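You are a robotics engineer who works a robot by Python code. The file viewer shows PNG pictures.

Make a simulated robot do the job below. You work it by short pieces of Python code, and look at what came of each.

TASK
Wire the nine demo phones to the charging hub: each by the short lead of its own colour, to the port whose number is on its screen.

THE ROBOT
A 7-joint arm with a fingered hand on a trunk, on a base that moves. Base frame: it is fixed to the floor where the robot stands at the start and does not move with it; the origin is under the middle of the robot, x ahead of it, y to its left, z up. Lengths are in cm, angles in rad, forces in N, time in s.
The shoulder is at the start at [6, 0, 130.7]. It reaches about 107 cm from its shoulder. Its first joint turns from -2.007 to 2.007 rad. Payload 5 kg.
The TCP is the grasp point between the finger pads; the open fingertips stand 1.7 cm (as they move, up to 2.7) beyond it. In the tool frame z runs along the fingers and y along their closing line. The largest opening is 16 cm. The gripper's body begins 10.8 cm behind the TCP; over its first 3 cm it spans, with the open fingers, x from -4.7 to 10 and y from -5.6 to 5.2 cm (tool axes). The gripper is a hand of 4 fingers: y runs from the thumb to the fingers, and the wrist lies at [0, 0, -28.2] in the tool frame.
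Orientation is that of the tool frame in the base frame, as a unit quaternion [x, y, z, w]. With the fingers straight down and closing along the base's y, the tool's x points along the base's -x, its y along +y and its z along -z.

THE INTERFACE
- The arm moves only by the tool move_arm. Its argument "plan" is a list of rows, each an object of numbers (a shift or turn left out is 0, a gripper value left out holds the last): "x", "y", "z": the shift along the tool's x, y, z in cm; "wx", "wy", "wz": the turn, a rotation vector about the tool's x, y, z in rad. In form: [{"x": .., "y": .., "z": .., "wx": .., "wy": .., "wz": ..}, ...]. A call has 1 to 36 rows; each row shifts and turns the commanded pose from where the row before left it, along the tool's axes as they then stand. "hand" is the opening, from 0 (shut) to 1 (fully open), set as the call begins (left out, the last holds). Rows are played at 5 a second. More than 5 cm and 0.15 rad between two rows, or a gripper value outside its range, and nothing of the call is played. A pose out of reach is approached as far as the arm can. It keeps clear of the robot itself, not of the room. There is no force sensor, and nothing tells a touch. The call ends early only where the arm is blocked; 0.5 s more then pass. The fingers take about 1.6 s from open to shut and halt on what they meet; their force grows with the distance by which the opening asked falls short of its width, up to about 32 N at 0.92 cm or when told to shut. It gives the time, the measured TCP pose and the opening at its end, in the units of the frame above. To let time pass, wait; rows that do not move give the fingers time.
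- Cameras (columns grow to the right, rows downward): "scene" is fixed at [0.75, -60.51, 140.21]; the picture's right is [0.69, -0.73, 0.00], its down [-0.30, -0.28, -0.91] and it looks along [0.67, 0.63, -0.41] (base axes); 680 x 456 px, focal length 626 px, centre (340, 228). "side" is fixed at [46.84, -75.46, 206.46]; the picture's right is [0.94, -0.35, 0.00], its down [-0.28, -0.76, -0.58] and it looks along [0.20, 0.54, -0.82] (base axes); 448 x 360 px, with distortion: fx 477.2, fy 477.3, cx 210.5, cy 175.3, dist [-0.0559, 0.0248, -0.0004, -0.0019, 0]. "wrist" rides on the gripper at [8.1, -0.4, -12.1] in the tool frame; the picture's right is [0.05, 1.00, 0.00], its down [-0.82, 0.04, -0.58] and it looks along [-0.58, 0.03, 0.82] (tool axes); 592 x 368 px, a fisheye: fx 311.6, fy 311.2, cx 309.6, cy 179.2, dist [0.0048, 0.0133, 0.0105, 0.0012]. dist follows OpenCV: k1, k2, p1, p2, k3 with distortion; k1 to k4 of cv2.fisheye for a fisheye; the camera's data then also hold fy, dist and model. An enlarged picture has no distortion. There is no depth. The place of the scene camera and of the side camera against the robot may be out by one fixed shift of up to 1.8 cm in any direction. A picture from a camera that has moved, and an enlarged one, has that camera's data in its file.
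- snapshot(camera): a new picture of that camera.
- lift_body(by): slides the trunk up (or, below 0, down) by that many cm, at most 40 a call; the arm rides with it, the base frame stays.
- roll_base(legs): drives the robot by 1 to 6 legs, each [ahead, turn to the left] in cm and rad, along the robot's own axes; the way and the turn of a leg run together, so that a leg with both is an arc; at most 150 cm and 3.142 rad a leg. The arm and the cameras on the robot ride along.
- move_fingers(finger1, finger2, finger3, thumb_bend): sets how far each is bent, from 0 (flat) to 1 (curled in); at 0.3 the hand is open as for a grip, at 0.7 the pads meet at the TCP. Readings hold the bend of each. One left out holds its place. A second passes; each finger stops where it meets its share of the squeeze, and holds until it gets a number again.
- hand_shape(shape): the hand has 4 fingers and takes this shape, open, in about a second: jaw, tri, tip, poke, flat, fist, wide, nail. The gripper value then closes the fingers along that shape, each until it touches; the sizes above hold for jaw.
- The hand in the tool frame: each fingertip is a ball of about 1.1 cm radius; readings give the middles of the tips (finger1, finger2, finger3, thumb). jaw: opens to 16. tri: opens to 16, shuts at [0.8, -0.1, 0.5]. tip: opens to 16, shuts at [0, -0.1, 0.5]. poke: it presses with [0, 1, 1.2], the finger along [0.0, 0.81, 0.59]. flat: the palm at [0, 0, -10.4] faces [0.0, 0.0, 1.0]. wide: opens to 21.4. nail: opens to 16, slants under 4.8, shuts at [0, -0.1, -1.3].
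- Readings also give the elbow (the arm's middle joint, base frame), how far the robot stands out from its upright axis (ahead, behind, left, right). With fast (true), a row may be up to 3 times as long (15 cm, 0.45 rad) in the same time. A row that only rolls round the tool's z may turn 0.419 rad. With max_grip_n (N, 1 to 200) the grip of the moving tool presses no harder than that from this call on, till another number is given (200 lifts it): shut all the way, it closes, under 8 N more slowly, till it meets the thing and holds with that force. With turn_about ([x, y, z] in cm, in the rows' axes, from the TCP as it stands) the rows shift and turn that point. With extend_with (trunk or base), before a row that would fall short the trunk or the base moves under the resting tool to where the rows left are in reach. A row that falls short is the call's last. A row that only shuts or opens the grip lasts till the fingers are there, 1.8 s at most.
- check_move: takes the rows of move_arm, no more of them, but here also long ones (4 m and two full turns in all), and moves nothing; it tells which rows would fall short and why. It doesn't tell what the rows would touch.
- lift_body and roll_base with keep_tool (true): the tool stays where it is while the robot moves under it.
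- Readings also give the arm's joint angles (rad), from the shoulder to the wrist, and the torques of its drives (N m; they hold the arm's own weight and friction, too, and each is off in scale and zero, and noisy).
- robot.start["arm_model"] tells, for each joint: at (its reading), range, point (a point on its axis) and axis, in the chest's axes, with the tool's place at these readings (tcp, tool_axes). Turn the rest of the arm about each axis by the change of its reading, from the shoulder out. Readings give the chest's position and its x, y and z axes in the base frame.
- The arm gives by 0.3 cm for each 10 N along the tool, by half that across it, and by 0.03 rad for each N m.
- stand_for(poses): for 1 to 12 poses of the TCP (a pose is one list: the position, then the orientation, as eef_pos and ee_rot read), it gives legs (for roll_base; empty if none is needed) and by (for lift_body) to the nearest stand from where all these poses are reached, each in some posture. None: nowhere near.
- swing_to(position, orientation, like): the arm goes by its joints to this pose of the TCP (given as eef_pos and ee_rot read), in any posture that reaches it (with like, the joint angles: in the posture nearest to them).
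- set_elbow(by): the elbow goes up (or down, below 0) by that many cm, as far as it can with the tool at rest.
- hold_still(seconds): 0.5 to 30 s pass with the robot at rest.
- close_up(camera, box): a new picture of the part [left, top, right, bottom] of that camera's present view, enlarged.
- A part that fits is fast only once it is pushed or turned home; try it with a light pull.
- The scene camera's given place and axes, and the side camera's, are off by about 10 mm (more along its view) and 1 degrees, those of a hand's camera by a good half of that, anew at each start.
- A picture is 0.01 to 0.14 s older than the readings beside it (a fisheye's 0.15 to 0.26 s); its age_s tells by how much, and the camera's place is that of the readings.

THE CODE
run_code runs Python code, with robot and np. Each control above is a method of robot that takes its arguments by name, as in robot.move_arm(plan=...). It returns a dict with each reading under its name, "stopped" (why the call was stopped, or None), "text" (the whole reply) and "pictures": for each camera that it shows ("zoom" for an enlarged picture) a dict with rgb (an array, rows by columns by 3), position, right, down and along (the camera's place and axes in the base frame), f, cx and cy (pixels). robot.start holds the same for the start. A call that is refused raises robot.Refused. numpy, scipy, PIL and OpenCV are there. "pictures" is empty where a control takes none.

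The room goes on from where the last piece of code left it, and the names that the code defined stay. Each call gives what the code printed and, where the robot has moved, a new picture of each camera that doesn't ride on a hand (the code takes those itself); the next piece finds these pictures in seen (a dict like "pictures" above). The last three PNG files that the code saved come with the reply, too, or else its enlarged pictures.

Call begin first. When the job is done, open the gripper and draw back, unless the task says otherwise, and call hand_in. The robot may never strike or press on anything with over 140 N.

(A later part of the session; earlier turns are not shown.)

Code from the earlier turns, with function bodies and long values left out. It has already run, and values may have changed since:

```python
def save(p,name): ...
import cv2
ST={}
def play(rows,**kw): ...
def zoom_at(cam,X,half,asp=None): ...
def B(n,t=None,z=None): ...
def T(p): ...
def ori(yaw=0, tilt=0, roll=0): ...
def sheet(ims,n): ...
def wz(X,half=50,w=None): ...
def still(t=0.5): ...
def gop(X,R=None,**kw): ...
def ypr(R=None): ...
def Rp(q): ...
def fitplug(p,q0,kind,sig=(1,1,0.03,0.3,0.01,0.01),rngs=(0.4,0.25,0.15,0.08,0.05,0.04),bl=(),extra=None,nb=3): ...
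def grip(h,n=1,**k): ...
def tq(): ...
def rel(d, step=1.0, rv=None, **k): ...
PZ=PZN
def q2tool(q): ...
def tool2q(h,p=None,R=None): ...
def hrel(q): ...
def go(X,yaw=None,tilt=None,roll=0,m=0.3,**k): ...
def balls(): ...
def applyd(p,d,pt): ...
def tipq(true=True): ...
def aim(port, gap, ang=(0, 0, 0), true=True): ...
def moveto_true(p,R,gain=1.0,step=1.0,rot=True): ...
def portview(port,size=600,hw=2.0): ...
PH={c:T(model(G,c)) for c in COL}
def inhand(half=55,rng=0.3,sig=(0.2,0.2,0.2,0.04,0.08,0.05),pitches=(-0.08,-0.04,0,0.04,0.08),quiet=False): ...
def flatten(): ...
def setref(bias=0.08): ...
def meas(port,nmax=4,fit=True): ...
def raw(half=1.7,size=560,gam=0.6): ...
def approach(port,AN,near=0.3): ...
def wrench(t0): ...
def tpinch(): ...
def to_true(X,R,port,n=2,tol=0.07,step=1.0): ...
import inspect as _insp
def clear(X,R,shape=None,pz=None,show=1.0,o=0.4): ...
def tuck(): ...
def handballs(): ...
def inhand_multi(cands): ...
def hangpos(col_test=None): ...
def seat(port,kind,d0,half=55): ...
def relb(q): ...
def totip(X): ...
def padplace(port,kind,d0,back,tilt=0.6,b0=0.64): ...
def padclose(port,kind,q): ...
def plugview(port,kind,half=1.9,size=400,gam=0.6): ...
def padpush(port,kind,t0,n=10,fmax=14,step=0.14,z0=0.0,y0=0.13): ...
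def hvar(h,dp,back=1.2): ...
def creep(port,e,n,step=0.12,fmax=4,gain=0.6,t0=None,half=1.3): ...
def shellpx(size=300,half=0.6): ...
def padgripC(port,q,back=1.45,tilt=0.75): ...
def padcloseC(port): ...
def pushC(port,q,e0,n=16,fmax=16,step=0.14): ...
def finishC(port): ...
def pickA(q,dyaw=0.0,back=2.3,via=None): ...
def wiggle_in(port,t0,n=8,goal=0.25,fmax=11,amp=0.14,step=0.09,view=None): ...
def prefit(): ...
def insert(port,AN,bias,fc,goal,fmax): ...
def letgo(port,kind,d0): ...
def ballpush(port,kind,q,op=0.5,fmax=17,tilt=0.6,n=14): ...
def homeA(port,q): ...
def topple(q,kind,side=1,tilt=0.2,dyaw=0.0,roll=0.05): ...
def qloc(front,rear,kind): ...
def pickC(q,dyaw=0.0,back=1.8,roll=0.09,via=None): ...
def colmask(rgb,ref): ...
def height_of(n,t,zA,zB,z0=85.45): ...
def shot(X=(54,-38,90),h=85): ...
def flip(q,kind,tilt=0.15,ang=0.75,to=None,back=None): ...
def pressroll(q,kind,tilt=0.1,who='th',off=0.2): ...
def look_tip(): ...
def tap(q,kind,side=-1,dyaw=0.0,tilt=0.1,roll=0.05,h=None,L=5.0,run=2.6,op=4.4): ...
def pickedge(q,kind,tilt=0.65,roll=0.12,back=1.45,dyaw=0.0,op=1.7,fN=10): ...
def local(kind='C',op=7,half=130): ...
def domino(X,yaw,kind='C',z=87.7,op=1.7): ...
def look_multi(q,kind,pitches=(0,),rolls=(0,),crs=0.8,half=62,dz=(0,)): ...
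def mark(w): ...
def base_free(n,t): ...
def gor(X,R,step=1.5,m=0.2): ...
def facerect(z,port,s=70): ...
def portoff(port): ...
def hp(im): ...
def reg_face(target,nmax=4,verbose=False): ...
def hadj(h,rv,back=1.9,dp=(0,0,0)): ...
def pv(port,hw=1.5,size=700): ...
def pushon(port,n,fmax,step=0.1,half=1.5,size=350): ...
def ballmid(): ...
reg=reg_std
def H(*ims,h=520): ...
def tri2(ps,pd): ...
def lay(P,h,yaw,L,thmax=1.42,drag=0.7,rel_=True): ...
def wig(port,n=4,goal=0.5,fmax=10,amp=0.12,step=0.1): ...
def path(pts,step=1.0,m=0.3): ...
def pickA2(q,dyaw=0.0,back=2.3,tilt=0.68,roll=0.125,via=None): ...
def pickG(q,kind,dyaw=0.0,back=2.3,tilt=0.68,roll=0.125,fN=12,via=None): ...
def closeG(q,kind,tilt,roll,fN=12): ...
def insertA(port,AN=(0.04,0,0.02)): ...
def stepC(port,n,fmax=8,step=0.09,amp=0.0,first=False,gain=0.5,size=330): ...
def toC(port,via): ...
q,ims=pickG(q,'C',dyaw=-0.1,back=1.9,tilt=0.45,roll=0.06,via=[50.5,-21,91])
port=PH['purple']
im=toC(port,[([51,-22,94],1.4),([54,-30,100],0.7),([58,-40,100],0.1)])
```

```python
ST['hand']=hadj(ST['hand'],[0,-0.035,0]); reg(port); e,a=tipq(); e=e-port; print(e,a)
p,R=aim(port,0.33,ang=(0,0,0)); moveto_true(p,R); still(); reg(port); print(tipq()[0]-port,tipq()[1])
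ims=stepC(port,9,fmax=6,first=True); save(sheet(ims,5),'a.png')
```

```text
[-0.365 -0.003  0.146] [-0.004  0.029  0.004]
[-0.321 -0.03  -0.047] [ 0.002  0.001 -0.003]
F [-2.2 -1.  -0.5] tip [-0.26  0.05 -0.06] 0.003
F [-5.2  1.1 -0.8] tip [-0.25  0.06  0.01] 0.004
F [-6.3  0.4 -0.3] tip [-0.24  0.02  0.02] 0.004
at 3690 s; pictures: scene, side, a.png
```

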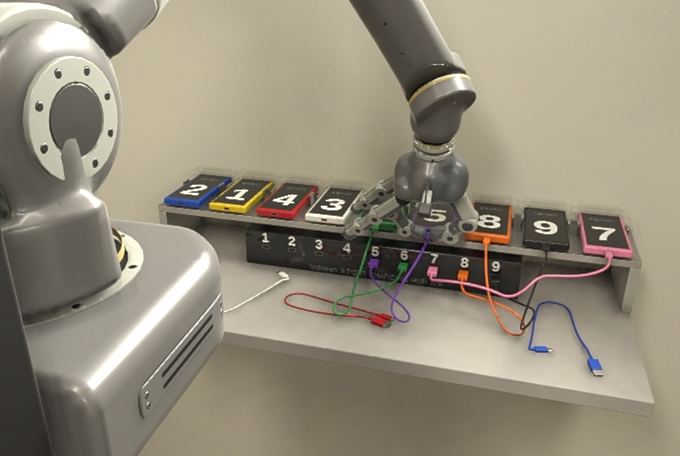

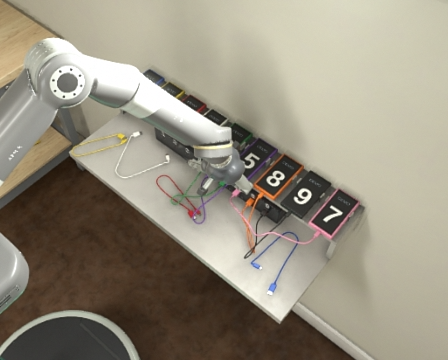

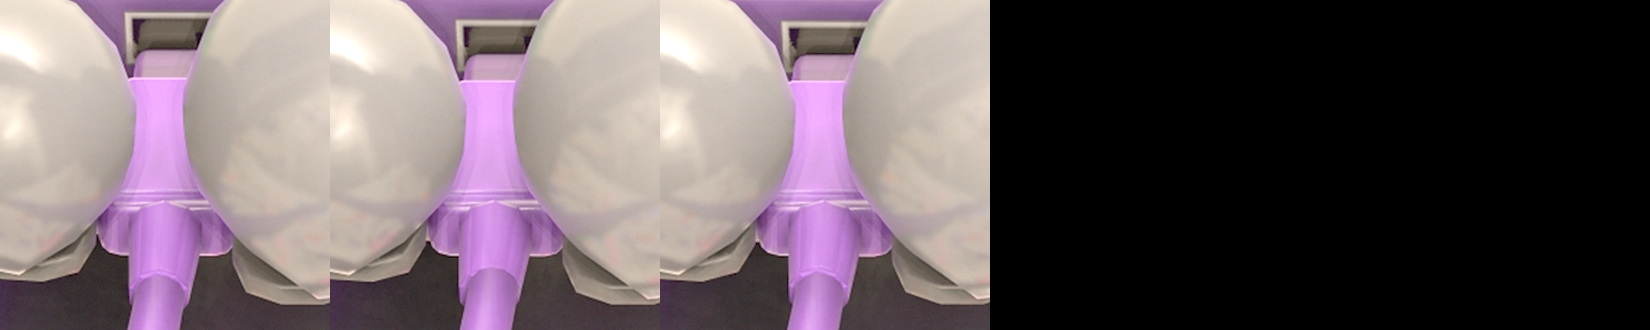

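```python
rel([-0.55,0,0.0]); still(); setref(0.27); reg(port); e=tipq()[0]-port; print(e); rel([-0.25-e[0],-e[1],-e[2]]); still(); reg(port); print(tipq()[0]-port); a=raw(half=1.3,size=330)
ims=stepC(port,9,fmax=6,first=True); save(sheet([a]+ims,5),'a.png')
```

```text
[-0.275 -0.028 -0.036]
[-0.304 -0.037 -0.05 ]
F [ 0.2 -0.3  0.1] tip [-0.22  0.07 -0.07] 0.006
F [-0.5 -0.1  0.4] tip [-0.19 -0.03  0.02] 0.004
F [ 0.3 -0.2 -1. ] tip [-0.1  -0.   -0.01] 0.005
F [-0.3 -0.7 -0.8] tip [-0.03  0.01 -0.02] 0.004
F [-1.4 -1.1 -1.1] tip [ 0.02  0.03 -0.02] 0.003
F [-2.5 -0.1 -0.7] tip [ 0.07 -0.    0.05] 0.005
F [-3.7  0.1 -2. ] tip [ 0.14 -0.01  0.02] 0.005
F [-5.2  0.  -1.2] tip [ 0.15 -0.02  0.02] 0.005
F [-0.9 -0.1  0.6] tip [ 0.43 -0.01  0.06] 0.004
at 3701 s; pictures: scene, side, a.png
```

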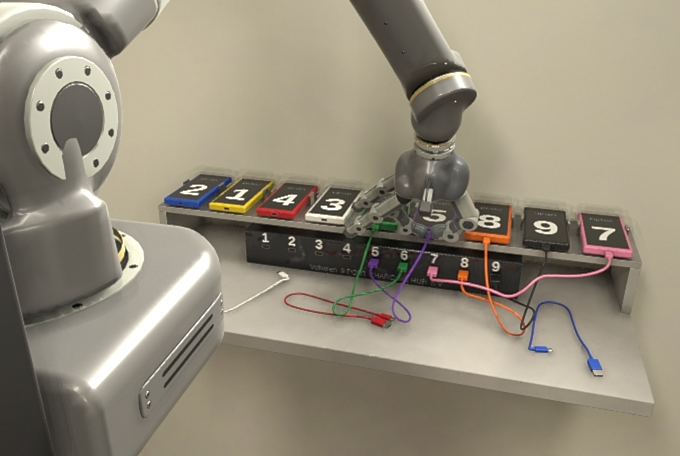

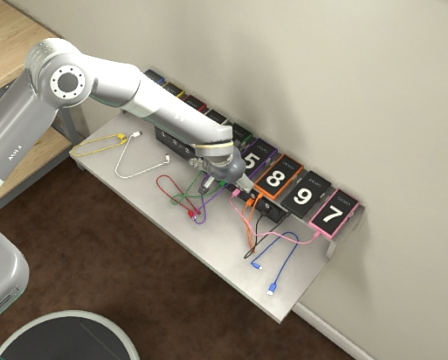

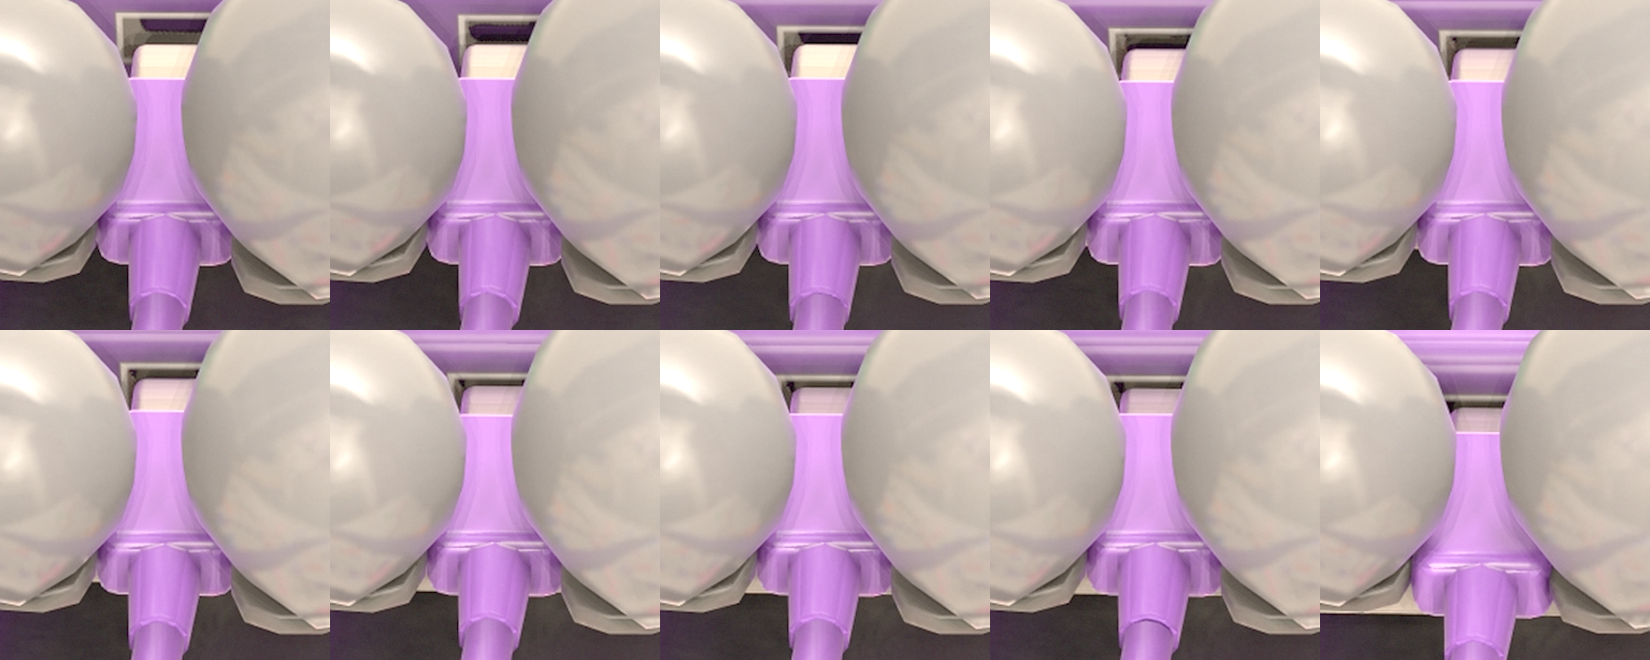

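```python
ims=stepC(port,3,fmax=10,amp=0.1,step=0.08); q,o=letgo(port,'C',0.15); print(q-np.r_[port,0,0,0]); save(H(*ims,o['im'],plugview(port,'C',half=1.8,size=400),h=350),'a.png')
```

```text
F [-5.  -1.3  0.3] tip [ 0.44 -0.02  0.02] 0.003
F [-4.4 -1.4 -0.2] tip [ 0.44 -0.    0.03] 0.003
F [-3.2 -1.3 -0.4] tip [ 0.61  0.01 -0.  ] 0.004
unloaded [-0.4 -0.2 -0.5  0.2 -0.1  0.1]
gap to face 0.27 (in 0.45) ang [-0.04  0.04  0.06] fit 39/48
[-0.272 -0.014 -0.017 -0.041  0.039  0.061]
at 3707 s; pictures: scene, side, a.png
```

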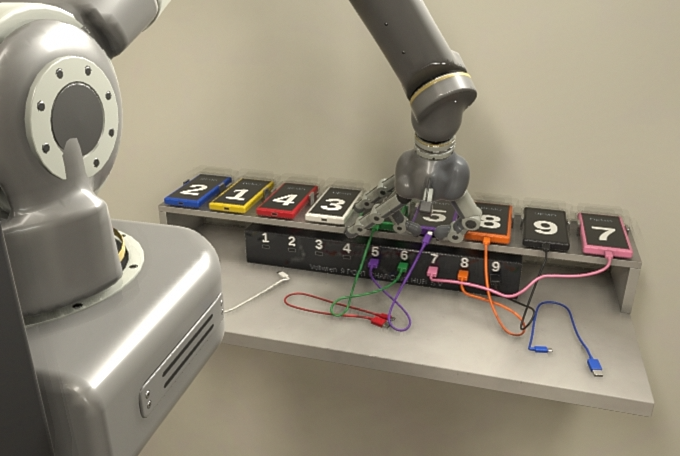

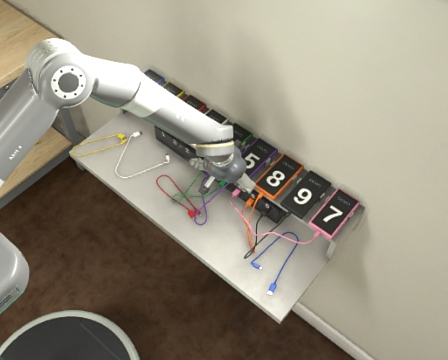

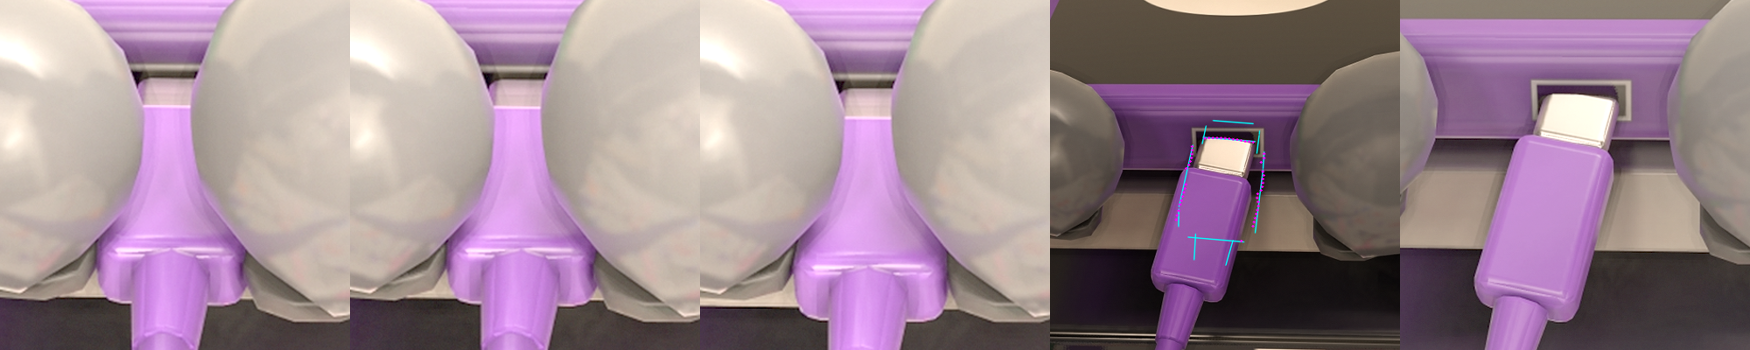

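```python
reg(port); z=applyd(wz(port+[-1.4,0,-0.7],62),ST['d'],ST['p']); bl=[(b[0]+ST['d'][:3],b[1]) for b in balls()]; best=None
for pt_ in (0.35,0.5,0.65,0.8):
  for yw in (-0.05,-0.2):
    for dz in (-0.05,-0.15):
        q1=np.r_[0,0,0,yw,pt_,0.05]; q1[:3]=port+[0,0.03,dz]-Rp(q1)[:,0]*0.72
        q2,o=fitplug(z,q1,'C',sig=(0.15,0.15,0.15,0.15,0.2,0.15),bl=bl,rngs=(0.2,0.12,0.08,0.05,0.04,0.03),nb=9,extra=lambda x:np.array([((x[:3]+Rp(x)[:,0]*0.72)-port)[0]+0.02])/0.05*0.02)
        if best is None or o['good']>best[1]['good']: best=(q2,o)
q,o=best; print(q-np.r_[port,0,0,0],o['good'],o['n'],'tip',q[:3]+Rp(q)[:,0]*0.72-port,relb(q))
for tl in (0.4,0.55,0.7): print(tl,clear(port+[-1.4,0,0],ori(0,tl,0.075),o=0.2,show=0.6),clear(port+[-1.9,0,0],ori(0,tl,0.075),o=0.2,show=0.6))
save(H(o['im'],zoom_at('scene',B(port+[-2,0,-1]),25)['rgb'],h=550),'a.png'); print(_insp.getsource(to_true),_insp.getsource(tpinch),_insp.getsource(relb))
```

```text
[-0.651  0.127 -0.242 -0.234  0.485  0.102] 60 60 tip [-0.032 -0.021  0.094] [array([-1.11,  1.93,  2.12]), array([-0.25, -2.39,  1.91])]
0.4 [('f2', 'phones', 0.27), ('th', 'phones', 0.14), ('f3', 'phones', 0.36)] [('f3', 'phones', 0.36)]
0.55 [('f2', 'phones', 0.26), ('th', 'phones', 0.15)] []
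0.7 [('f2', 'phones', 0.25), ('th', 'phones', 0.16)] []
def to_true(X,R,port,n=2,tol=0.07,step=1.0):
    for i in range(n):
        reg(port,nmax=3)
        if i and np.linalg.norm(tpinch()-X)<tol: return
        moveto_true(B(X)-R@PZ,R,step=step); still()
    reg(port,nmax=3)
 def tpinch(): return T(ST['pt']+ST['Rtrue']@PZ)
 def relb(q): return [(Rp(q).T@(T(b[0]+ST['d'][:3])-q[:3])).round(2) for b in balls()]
at 3707 s; pictures: a.png
```

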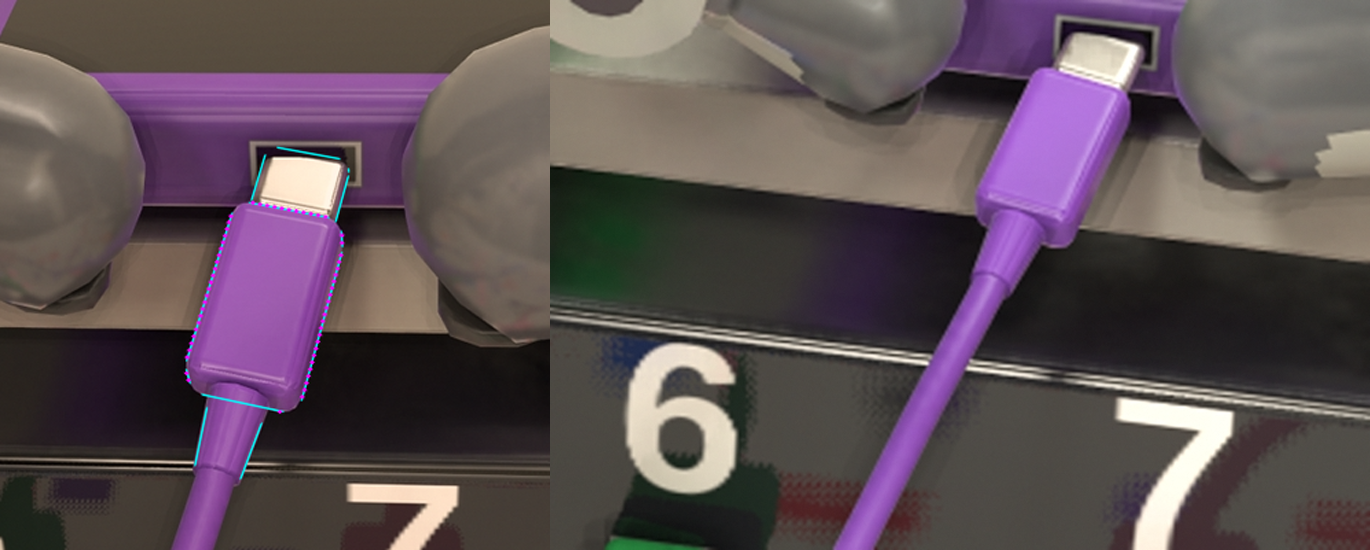

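```python
def fitfree(port,q0,half=62):
    reg(port); z=applyd(wz(q0[:3]-0.7*Rp(q0)[:,0],half),ST['d'],ST['p']); bl=[(b[0]+ST['d'][:3],b[1]) for b in balls()]
    q2,o=fitplug(z,q0,'C',sig=(0.12,0.12,0.12,0.08,0.1,0.08),bl=bl,rngs=(0.15,0.1,0.06,0.04,0.03),nb=9,extra=lambda x:np.array([((x[:3]+Rp(x)[:,0]*0.72)-port)[0]+0.02])/0.05*0.02)
    print((q2-np.r_[port,0,0,0]).round(2),o['good'],o['n'],'tip',(q2[:3]+Rp(q2)[:,0]*0.72-port).round(2),relb(q2)); return q2,o
grip(2.6/16,max_grip_n=200); still(); Rg=ori(-0.17,0.93,0.1); X=q[:3]-1.4*Rp(q)[:,0]; nz=Rp(q)[:,2]
print(clear(X,Rg,o=0.9,show=0.6)); to_true(X+nz*1.6,ori(-0.1,0.65,0.09),port,n=1,step=0.8); q1,o=fitfree(port,q); a=o['im']
to_true(X+nz*0.6,Rg,port,n=1,step=0.6); q1,o=fitfree(port,q1); b=o['im']; save(H(a,b,h=550),'a.png')
```

```text
[('f2', 'phones', 0.27)]
[-0.66  0.15 -0.3  -0.24  0.48  0.1 ] 53 53 tip [-0.04  0.    0.03] [array([-1.46,  2.4 ,  1.79]), array([-1.13, -2.56,  1.72])]
[-0.61  0.11 -0.18 -0.29  0.62  0.09] 41 49 tip [-0.05 -0.06  0.24] [array([-1.49,  2.32,  0.83]), array([-1.39, -2.65,  0.68])]
at 3713 s; pictures: scene, side, a.png
```

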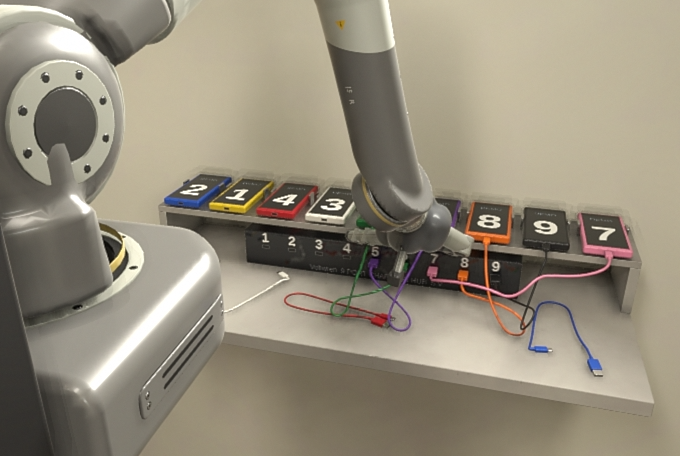

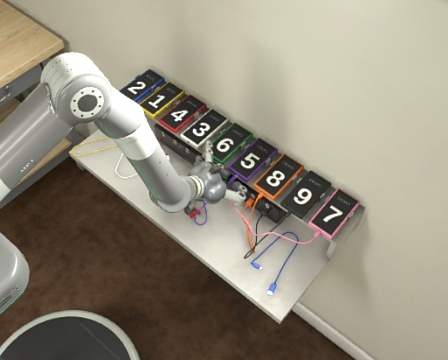

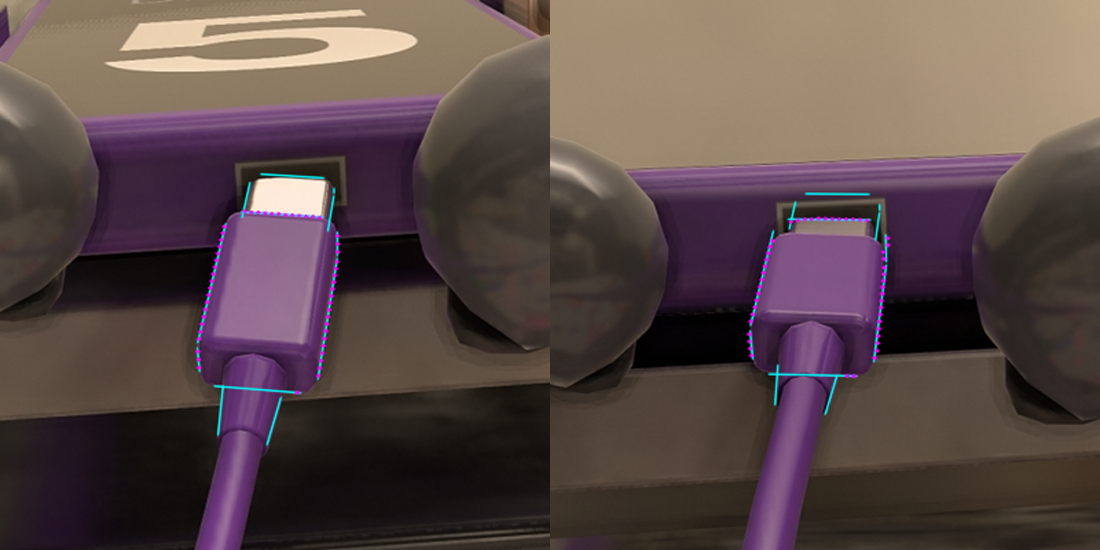

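```python
to_true(X,Rg,port,n=2,tol=0.05,step=0.5); print(relb(q), tpinch()-X)
im=plugview(port,'C',half=2.0,size=600)
from PIL import Image
Image.fromarray(H(im,raw(half=2.0,size=600),h=600)).save('a.png')
```

```text
[array([-1.42,  2.44,  0.05]), array([-1.49, -2.54,  0.06])] [-0.003  0.013 -0.022]
at 3715 s; pictures: scene, side, a.png
```

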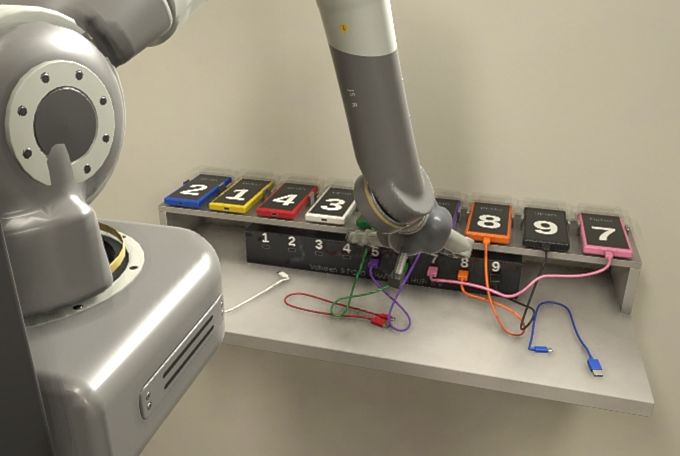

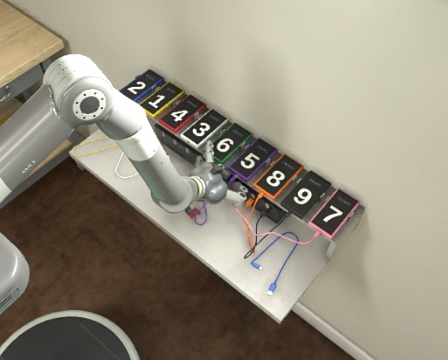

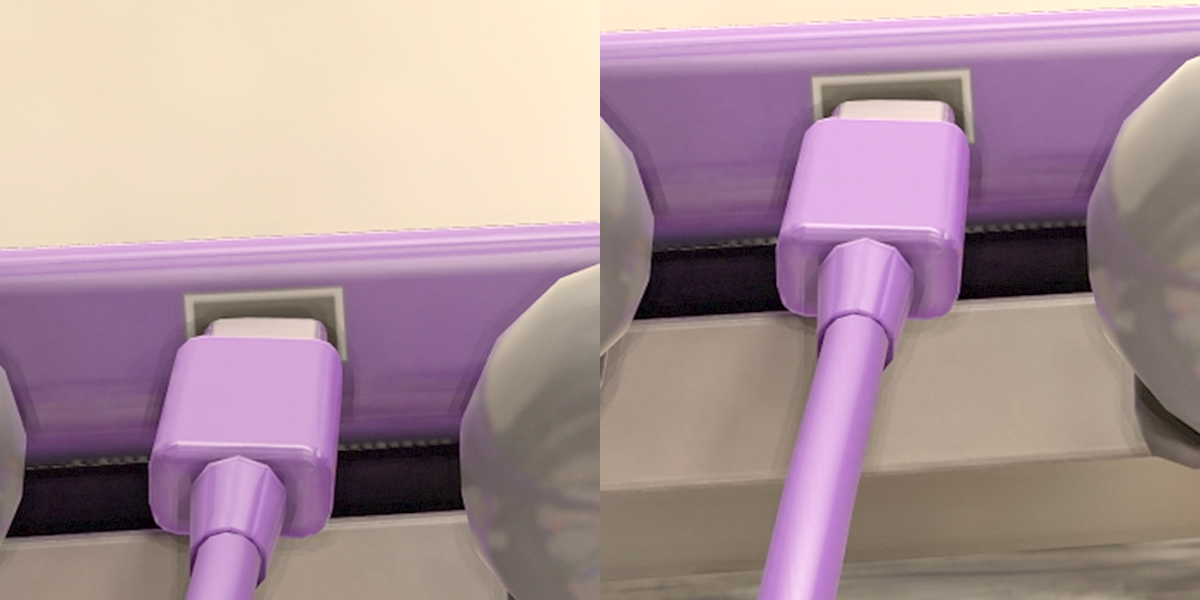

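```python
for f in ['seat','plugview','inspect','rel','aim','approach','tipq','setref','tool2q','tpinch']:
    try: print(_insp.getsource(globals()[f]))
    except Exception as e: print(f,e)
qq=q.copy(); t0=tq(); ST['t0']=t0; ST['kind']='C'
qh=q.copy(); qh[:3]-=T(ST['d'][:3]); ST['hand']=q2tool(qh)
grip(0.0,max_grip_n=6); still(1.0); a=raw(half=2.0,size=500); play([{}]*2,max_grip_n=32); flatten(); still(); reg(port); print('F',wrench(t0).round(1), ST['r']['gripper_width'])
b=raw(half=2.0,size=500)
q2,o=inhand(); print(q2, tipq()[0]-port)
Image.fromarray(H(a,b,o['im'],h=500)).save('a.png')
```

```text
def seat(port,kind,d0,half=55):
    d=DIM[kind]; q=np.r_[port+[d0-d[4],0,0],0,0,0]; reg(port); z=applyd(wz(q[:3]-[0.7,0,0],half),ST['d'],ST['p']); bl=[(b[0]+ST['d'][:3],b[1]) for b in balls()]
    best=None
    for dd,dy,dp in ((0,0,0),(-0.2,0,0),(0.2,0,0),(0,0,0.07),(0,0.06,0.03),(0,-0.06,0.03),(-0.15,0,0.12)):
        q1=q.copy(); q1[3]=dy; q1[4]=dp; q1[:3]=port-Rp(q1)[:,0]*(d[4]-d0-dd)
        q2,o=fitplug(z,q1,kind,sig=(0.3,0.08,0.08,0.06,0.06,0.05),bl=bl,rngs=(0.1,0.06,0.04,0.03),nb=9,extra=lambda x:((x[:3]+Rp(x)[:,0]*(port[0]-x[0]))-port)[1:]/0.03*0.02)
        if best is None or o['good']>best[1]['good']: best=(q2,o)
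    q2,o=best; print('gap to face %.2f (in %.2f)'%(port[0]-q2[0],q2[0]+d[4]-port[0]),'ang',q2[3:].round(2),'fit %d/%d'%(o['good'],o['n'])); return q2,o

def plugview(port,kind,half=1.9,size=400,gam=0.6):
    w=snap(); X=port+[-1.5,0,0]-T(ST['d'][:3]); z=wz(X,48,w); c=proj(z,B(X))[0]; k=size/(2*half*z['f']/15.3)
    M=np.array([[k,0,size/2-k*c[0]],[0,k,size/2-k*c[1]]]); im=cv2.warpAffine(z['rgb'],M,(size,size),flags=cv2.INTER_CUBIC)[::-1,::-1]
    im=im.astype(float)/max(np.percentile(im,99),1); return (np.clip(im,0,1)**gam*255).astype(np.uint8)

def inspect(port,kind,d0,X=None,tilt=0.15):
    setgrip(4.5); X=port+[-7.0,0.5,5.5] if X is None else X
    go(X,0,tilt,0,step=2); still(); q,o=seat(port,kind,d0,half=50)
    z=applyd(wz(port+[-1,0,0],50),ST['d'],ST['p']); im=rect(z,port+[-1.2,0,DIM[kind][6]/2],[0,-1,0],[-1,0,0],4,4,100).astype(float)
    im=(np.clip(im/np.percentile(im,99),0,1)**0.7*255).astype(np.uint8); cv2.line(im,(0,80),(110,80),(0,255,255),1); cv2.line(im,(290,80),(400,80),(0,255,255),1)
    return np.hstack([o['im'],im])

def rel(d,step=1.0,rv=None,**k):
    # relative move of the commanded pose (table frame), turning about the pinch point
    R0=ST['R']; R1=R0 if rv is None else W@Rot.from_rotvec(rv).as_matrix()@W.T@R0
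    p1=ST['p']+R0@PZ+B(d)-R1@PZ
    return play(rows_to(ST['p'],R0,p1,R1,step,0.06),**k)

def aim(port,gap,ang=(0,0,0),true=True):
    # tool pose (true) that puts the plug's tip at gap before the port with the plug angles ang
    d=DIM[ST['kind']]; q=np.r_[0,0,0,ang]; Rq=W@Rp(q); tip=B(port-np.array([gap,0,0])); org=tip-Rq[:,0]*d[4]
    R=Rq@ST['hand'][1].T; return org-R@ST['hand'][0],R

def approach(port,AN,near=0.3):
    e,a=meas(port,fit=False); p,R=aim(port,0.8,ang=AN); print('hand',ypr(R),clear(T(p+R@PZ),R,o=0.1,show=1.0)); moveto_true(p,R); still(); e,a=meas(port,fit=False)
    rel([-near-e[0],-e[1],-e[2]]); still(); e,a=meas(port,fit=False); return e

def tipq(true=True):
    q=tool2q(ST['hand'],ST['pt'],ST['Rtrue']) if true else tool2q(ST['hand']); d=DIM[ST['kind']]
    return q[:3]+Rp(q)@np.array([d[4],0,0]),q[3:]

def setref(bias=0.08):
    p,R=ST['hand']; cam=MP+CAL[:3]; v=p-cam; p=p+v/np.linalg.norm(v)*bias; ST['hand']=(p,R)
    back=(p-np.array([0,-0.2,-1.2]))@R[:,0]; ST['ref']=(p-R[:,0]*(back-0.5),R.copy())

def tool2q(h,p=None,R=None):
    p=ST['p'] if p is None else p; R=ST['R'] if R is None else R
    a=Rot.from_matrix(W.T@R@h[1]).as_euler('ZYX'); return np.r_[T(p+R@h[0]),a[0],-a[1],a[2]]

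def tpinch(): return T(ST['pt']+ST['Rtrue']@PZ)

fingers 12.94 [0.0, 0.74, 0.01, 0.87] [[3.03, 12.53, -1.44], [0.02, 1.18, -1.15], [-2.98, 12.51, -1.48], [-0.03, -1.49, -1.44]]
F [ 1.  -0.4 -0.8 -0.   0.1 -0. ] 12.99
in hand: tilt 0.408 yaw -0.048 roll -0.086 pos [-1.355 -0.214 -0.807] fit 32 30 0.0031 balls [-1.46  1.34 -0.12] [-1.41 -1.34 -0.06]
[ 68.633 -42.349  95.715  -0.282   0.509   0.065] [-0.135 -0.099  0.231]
at 3720 s; pictures: scene, side, a.png
```

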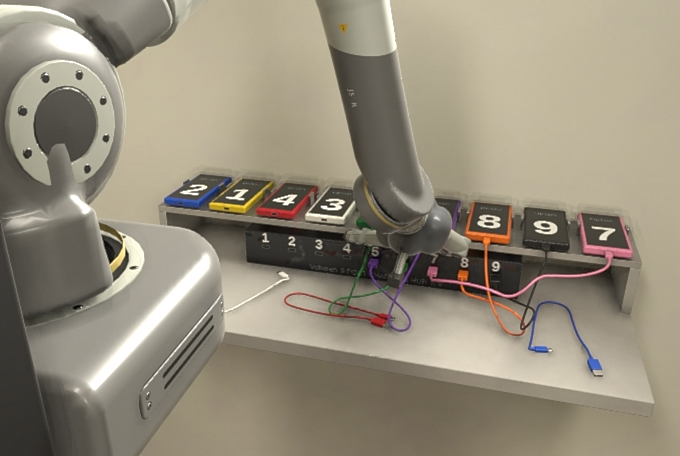

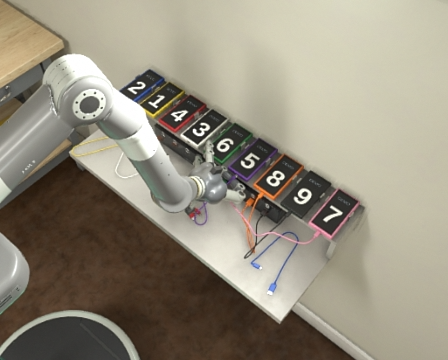

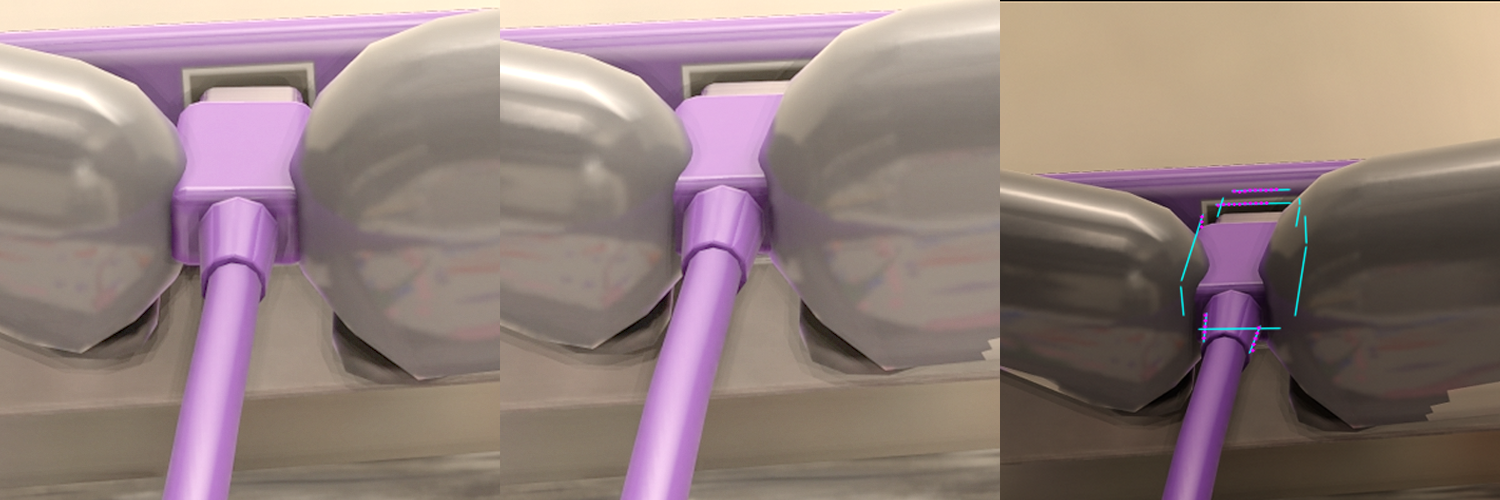

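```python
ST['hand']=q2tool(qh)
print(hrel(tool2q(ST['hand'])), ypr(ST['R']))
rel([-0.6,0.1,0.0],0.4); still(); a=raw(half=2.0,size=500); print(wrench(t0).round(1))
rel([-1.6,0,0.6],0.5); still()
Rl=ori(0.05,0.47,0.085); Xl=port+[-4.2,0,0.9]; print(clear(Xl,Rl,o=0.1,show=1.0))
gop(Xl,Rl,step=0.7,astep=0.06); still(); b=raw(half=2.0,size=500)
q2,o=inhand(rng=0.15); print(q2)
Image.fromarray(H(a,b,o['im'],h=500)).save('a.png')
```

```text
in hand: tilt 0.438 yaw -0.010 roll -0.026 pos [-1.299 -0.174 -0.661] [-0.166  0.928  0.108]
[-0.3  0.6  0.3 -0.2  0.  -0.2]
[]
in hand: tilt 0.433 yaw -0.005 roll -0.070 pos [-1.149 -0.09  -0.773] fit 31 30 0.0037 balls [-1.23  1.27 -0.06] [-1.29 -1.41  0.04]
[ 66.195 -42.127  96.683   0.04    0.034   0.013]
at 3726 s; pictures: scene, side, a.png
```

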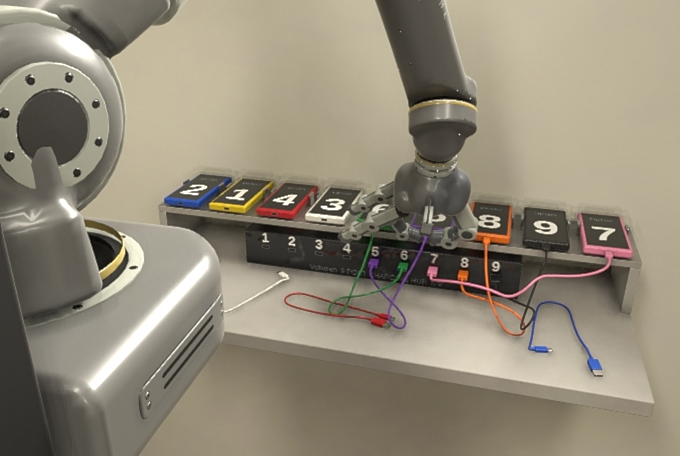

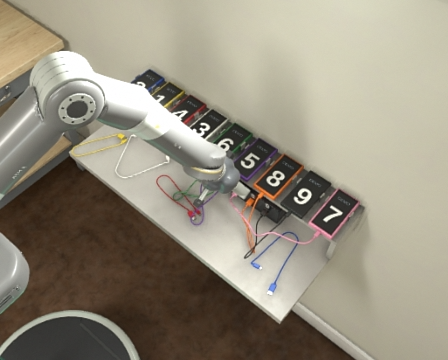

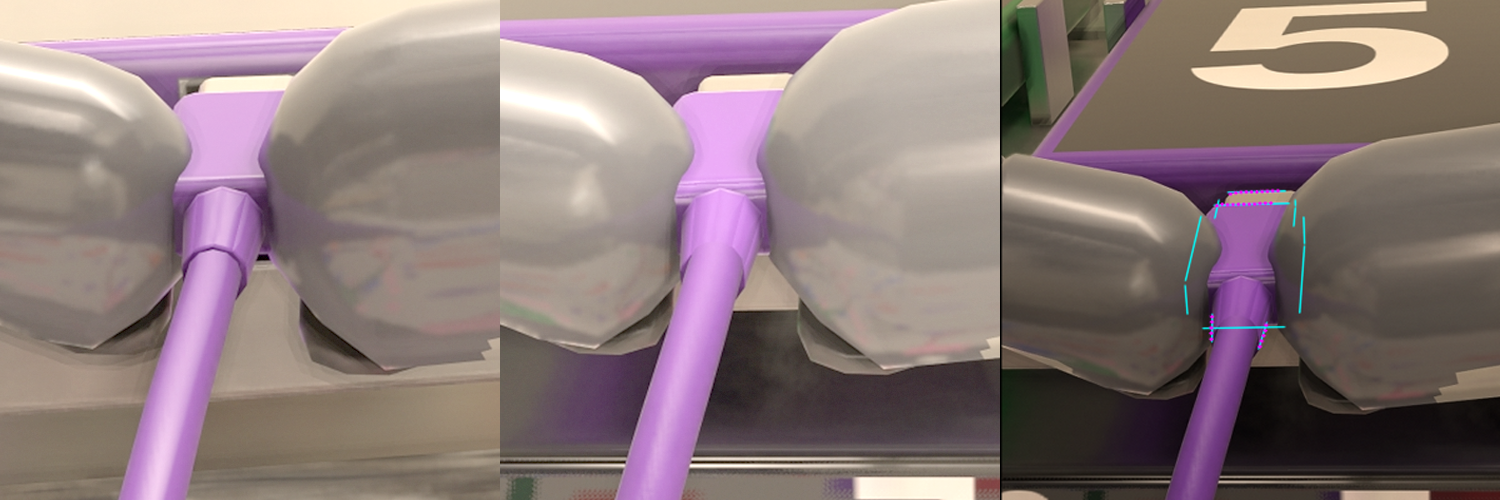

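```python
setref(0.16); print(hrel(tool2q(ST['hand']))); AN=(0,-0.02,0); p,R=aim(port,-0.6,ang=AN); print(ypr(R),clear(T(p+R@PZ),R,o=0.1,show=0.6))
p,R=aim(port,1.6,ang=AN); gop(T(p+R@PZ),R,step=0.7); still(); e=approach(port,AN,near=0.3); c=portview(port,size=600,hw=1.4); print(e,ST['r']['joint angles'])
Image.fromarray(H(c,raw(half=1.5,size=600),h=600)).save('a.png')
```

```text
in hand: tilt 0.433 yaw -0.005 roll -0.070 pos [-1.257 -0.084 -0.656]
[0.003 0.413 0.07 ] [('f2', 'phones', 0.39), ('th', 'phones', 0.25), ('f3', 'phones', 0.42)]
tip [-1.55 -0.03 -0.09] ang [ 0.   -0.02 -0.  ] | out 0.87 tilt 0.433 fit 0/0 reg 4 0.005
hand [0.003 0.413 0.07 ] [('f3', 'phones', 0.44)]
tip [-0.87  0.06  0.06] ang [ 0.   -0.02 -0.  ] | out 0.87 tilt 0.433 fit 0/0 reg 4 0.009
tip [-0.3  -0.    0.01] ang [-0.   -0.02 -0.  ] | out 0.87 tilt 0.433 fit 0/0 reg 4 0.004
[-0.295 -0.     0.012] [0.22, 0.935, -0.208, 1.625, -1.96, -0.452, 0.447]
at 3730 s; pictures: scene, side, a.png
```

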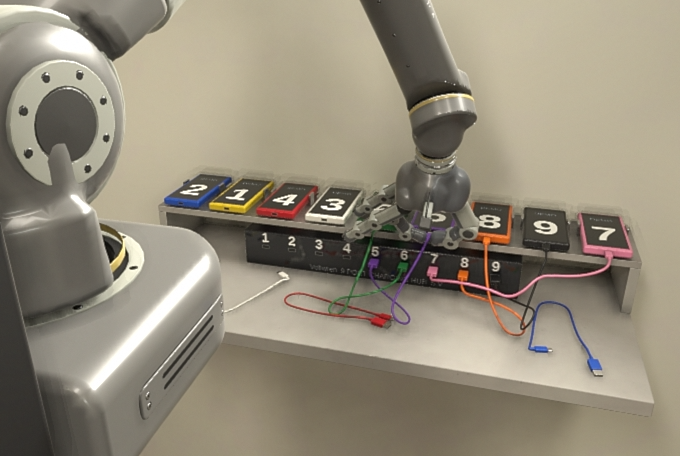

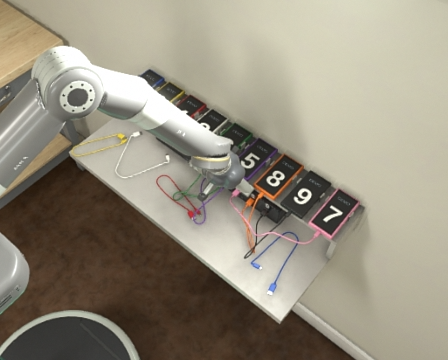

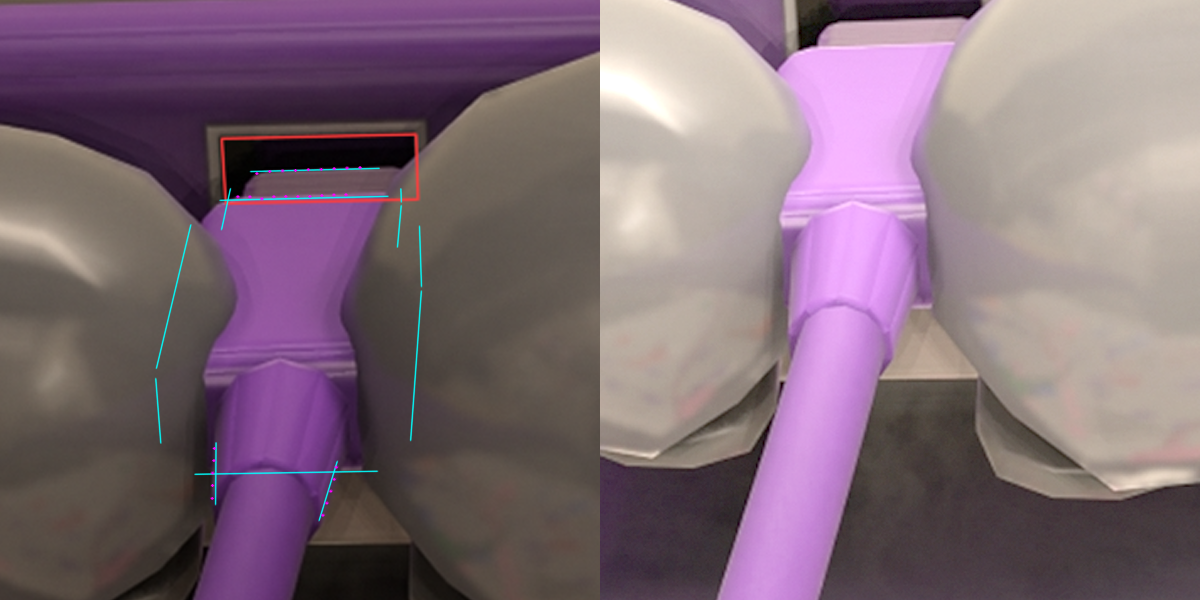

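```python
qm=tool2q(ST['hand']); qm[1]-=0.055; qm[3]-=0.03; ST['hand']=q2tool(qm); setref(0.0)
p,R=aim(port,0.3,ang=AN); print(ypr(R)); moveto_true(p,R); still(); e,a=meas(port,fit=False); rel([-0.3-e[0],-e[1],-e[2]]); still(); e,a=meas(port,fit=False)
c=portview(port,size=500,hw=1.4)
ims=stepC(port,7,fmax=6,first=True)
c2=portview(port,size=500,hw=1.4)
Image.fromarray(H(c,c2,h=500)).save('a.png'); Image.fromarray(sheet(ims,4)).save('b.png')
```

```text
[0.033 0.413 0.07 ]
tip [-0.27  0.02 -0.03] ang [-0.01 -0.02  0.  ] | out 0.87 tilt 0.431 fit 0/0 reg 4 0.004
tip [-0.25 -0.02  0.05] ang [-0.01 -0.02  0.  ] | out 0.87 tilt 0.431 fit 0/0 reg 4 0.004
F [ 0.6 -0.4 -0.9] tip [-0.16  0.01  0.03] 0.005
F [ 1.1 -1.4 -1.4] tip [-0.08  0.02  0.02] 0.005
F [ 0.2  0.3 -1.2] tip [-0.05 -0.03  0.01] 0.004
F [-2.3 -0.6  0.5] tip [ 0.   -0.05 -0.07] 0.005
F [-3.2 -0.6 -0.7] tip [ 0.09 -0.01 -0.04] 0.004
F [-2.7 -1.  -0.7] tip [ 0.11 -0.01  0.04] 0.006
F [-3.5 -1.2 -1.3] tip [ 0.15 -0.02 -0.01] 0.004
at 3739 s; pictures: scene, side, a.png, b.png
```

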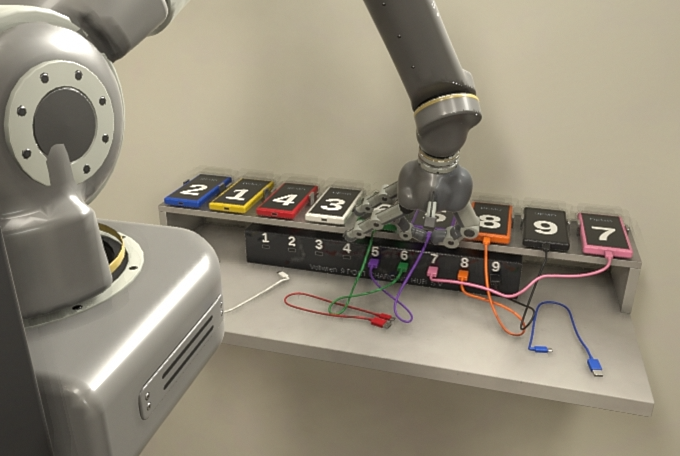

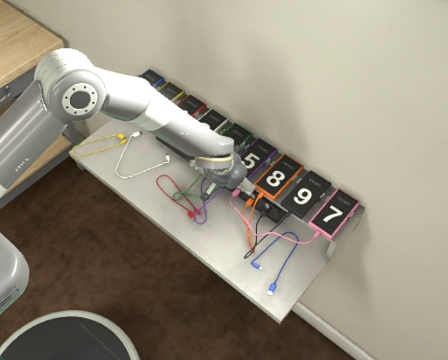

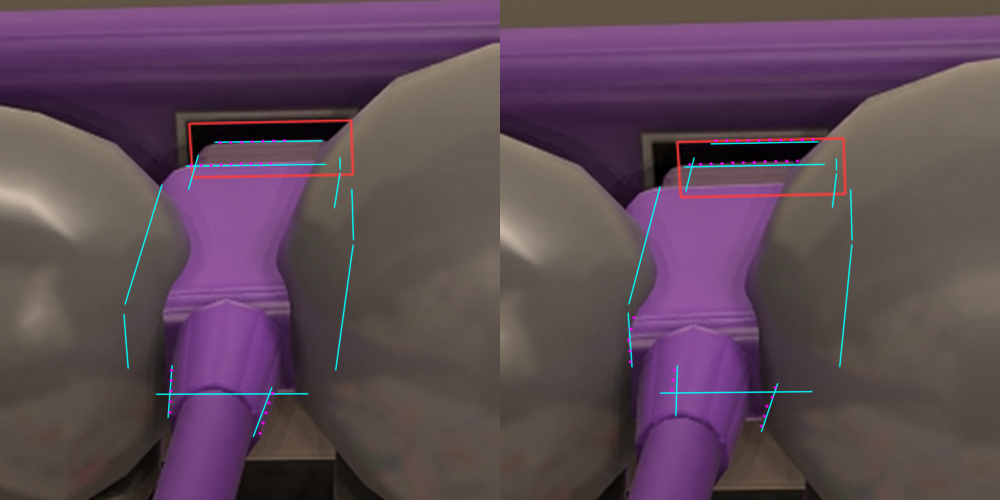

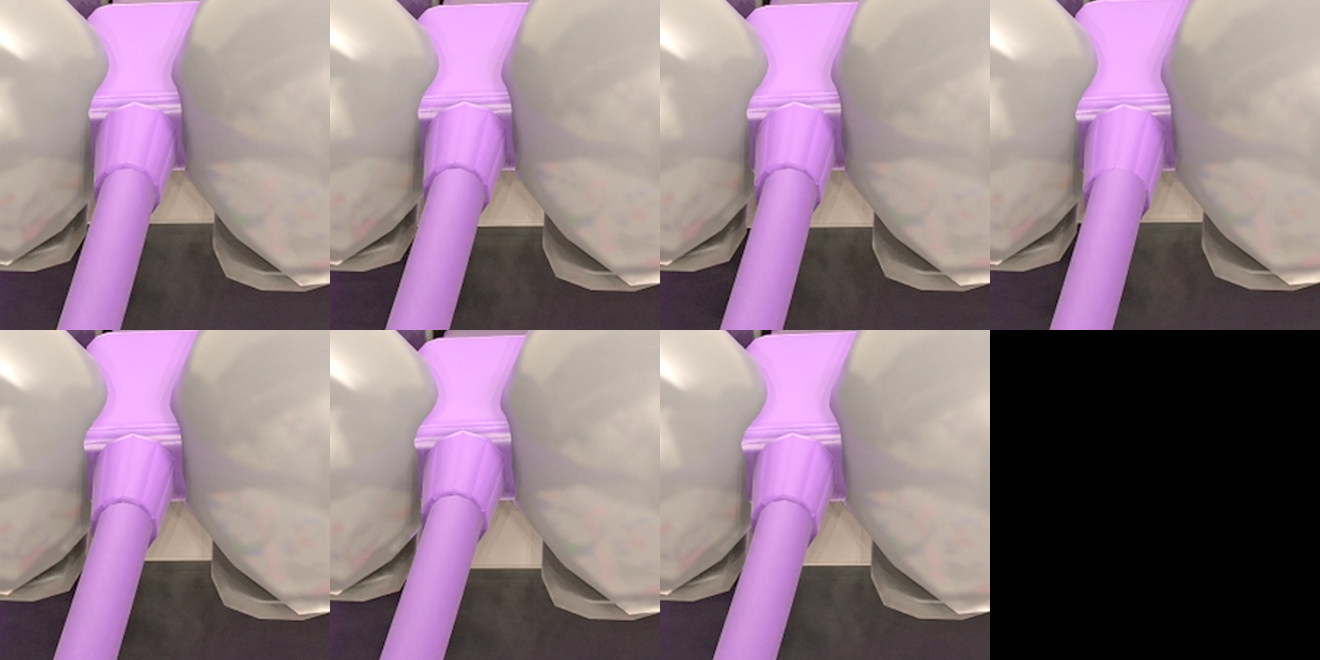

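```python
ims=[]
for i in range(10):
    e=tipq()[0]-port; f=wrench(ST['t0'])
    rel([0.13,np.clip(-0.3*e[1]+f[1]/150,-.04,.04),np.clip(-0.3*e[2]+f[2]/150,-.04,.04)]); still(); f=wrench(ST['t0']); reg(port); e=tipq()[0]-port; print('F',f[:3].round(1),'tip',e.round(2),'%.3f'%ST['rms'])
    stop=f[0]<-15 or (e[0]>0.72 and f[0]<-12)
    if i%2 or stop: ims.append(plugview(port,'C',half=1.6,size=350))
    if stop: break
Image.fromarray(sheet(ims,3)).save('a.png')
```

```text
F [-5.5 -1.3 -1.2] tip [ 0.18 -0.   -0.03] 0.003
F [-7.3 -1.3 -0.9] tip [ 0.23  0.01 -0.04] 0.004
F [-7.7 -1.3 -1.1] tip [0.36 0.02 0.02] 0.005
F [-9.6 -1.3 -1.3] tip [ 0.44  0.02 -0.03] 0.005
F [-11.4  -0.9  -1.3] tip [ 0.48 -0.02 -0.07] 0.005
F [-8.3 -0.6 -1.1] tip [ 0.75 -0.01 -0.03] 0.005
F [-9.7 -0.2 -1.9] tip [ 0.78 -0.01 -0.05] 0.004
F [-9.8 -1.4 -2.4] tip [ 0.81 -0.01 -0.05] 0.005
F [-13.6  -1.4  -1.5] tip [ 0.85 -0.01 -0.1 ] 0.005
at 3748 s; pictures: scene, side, a.png
```

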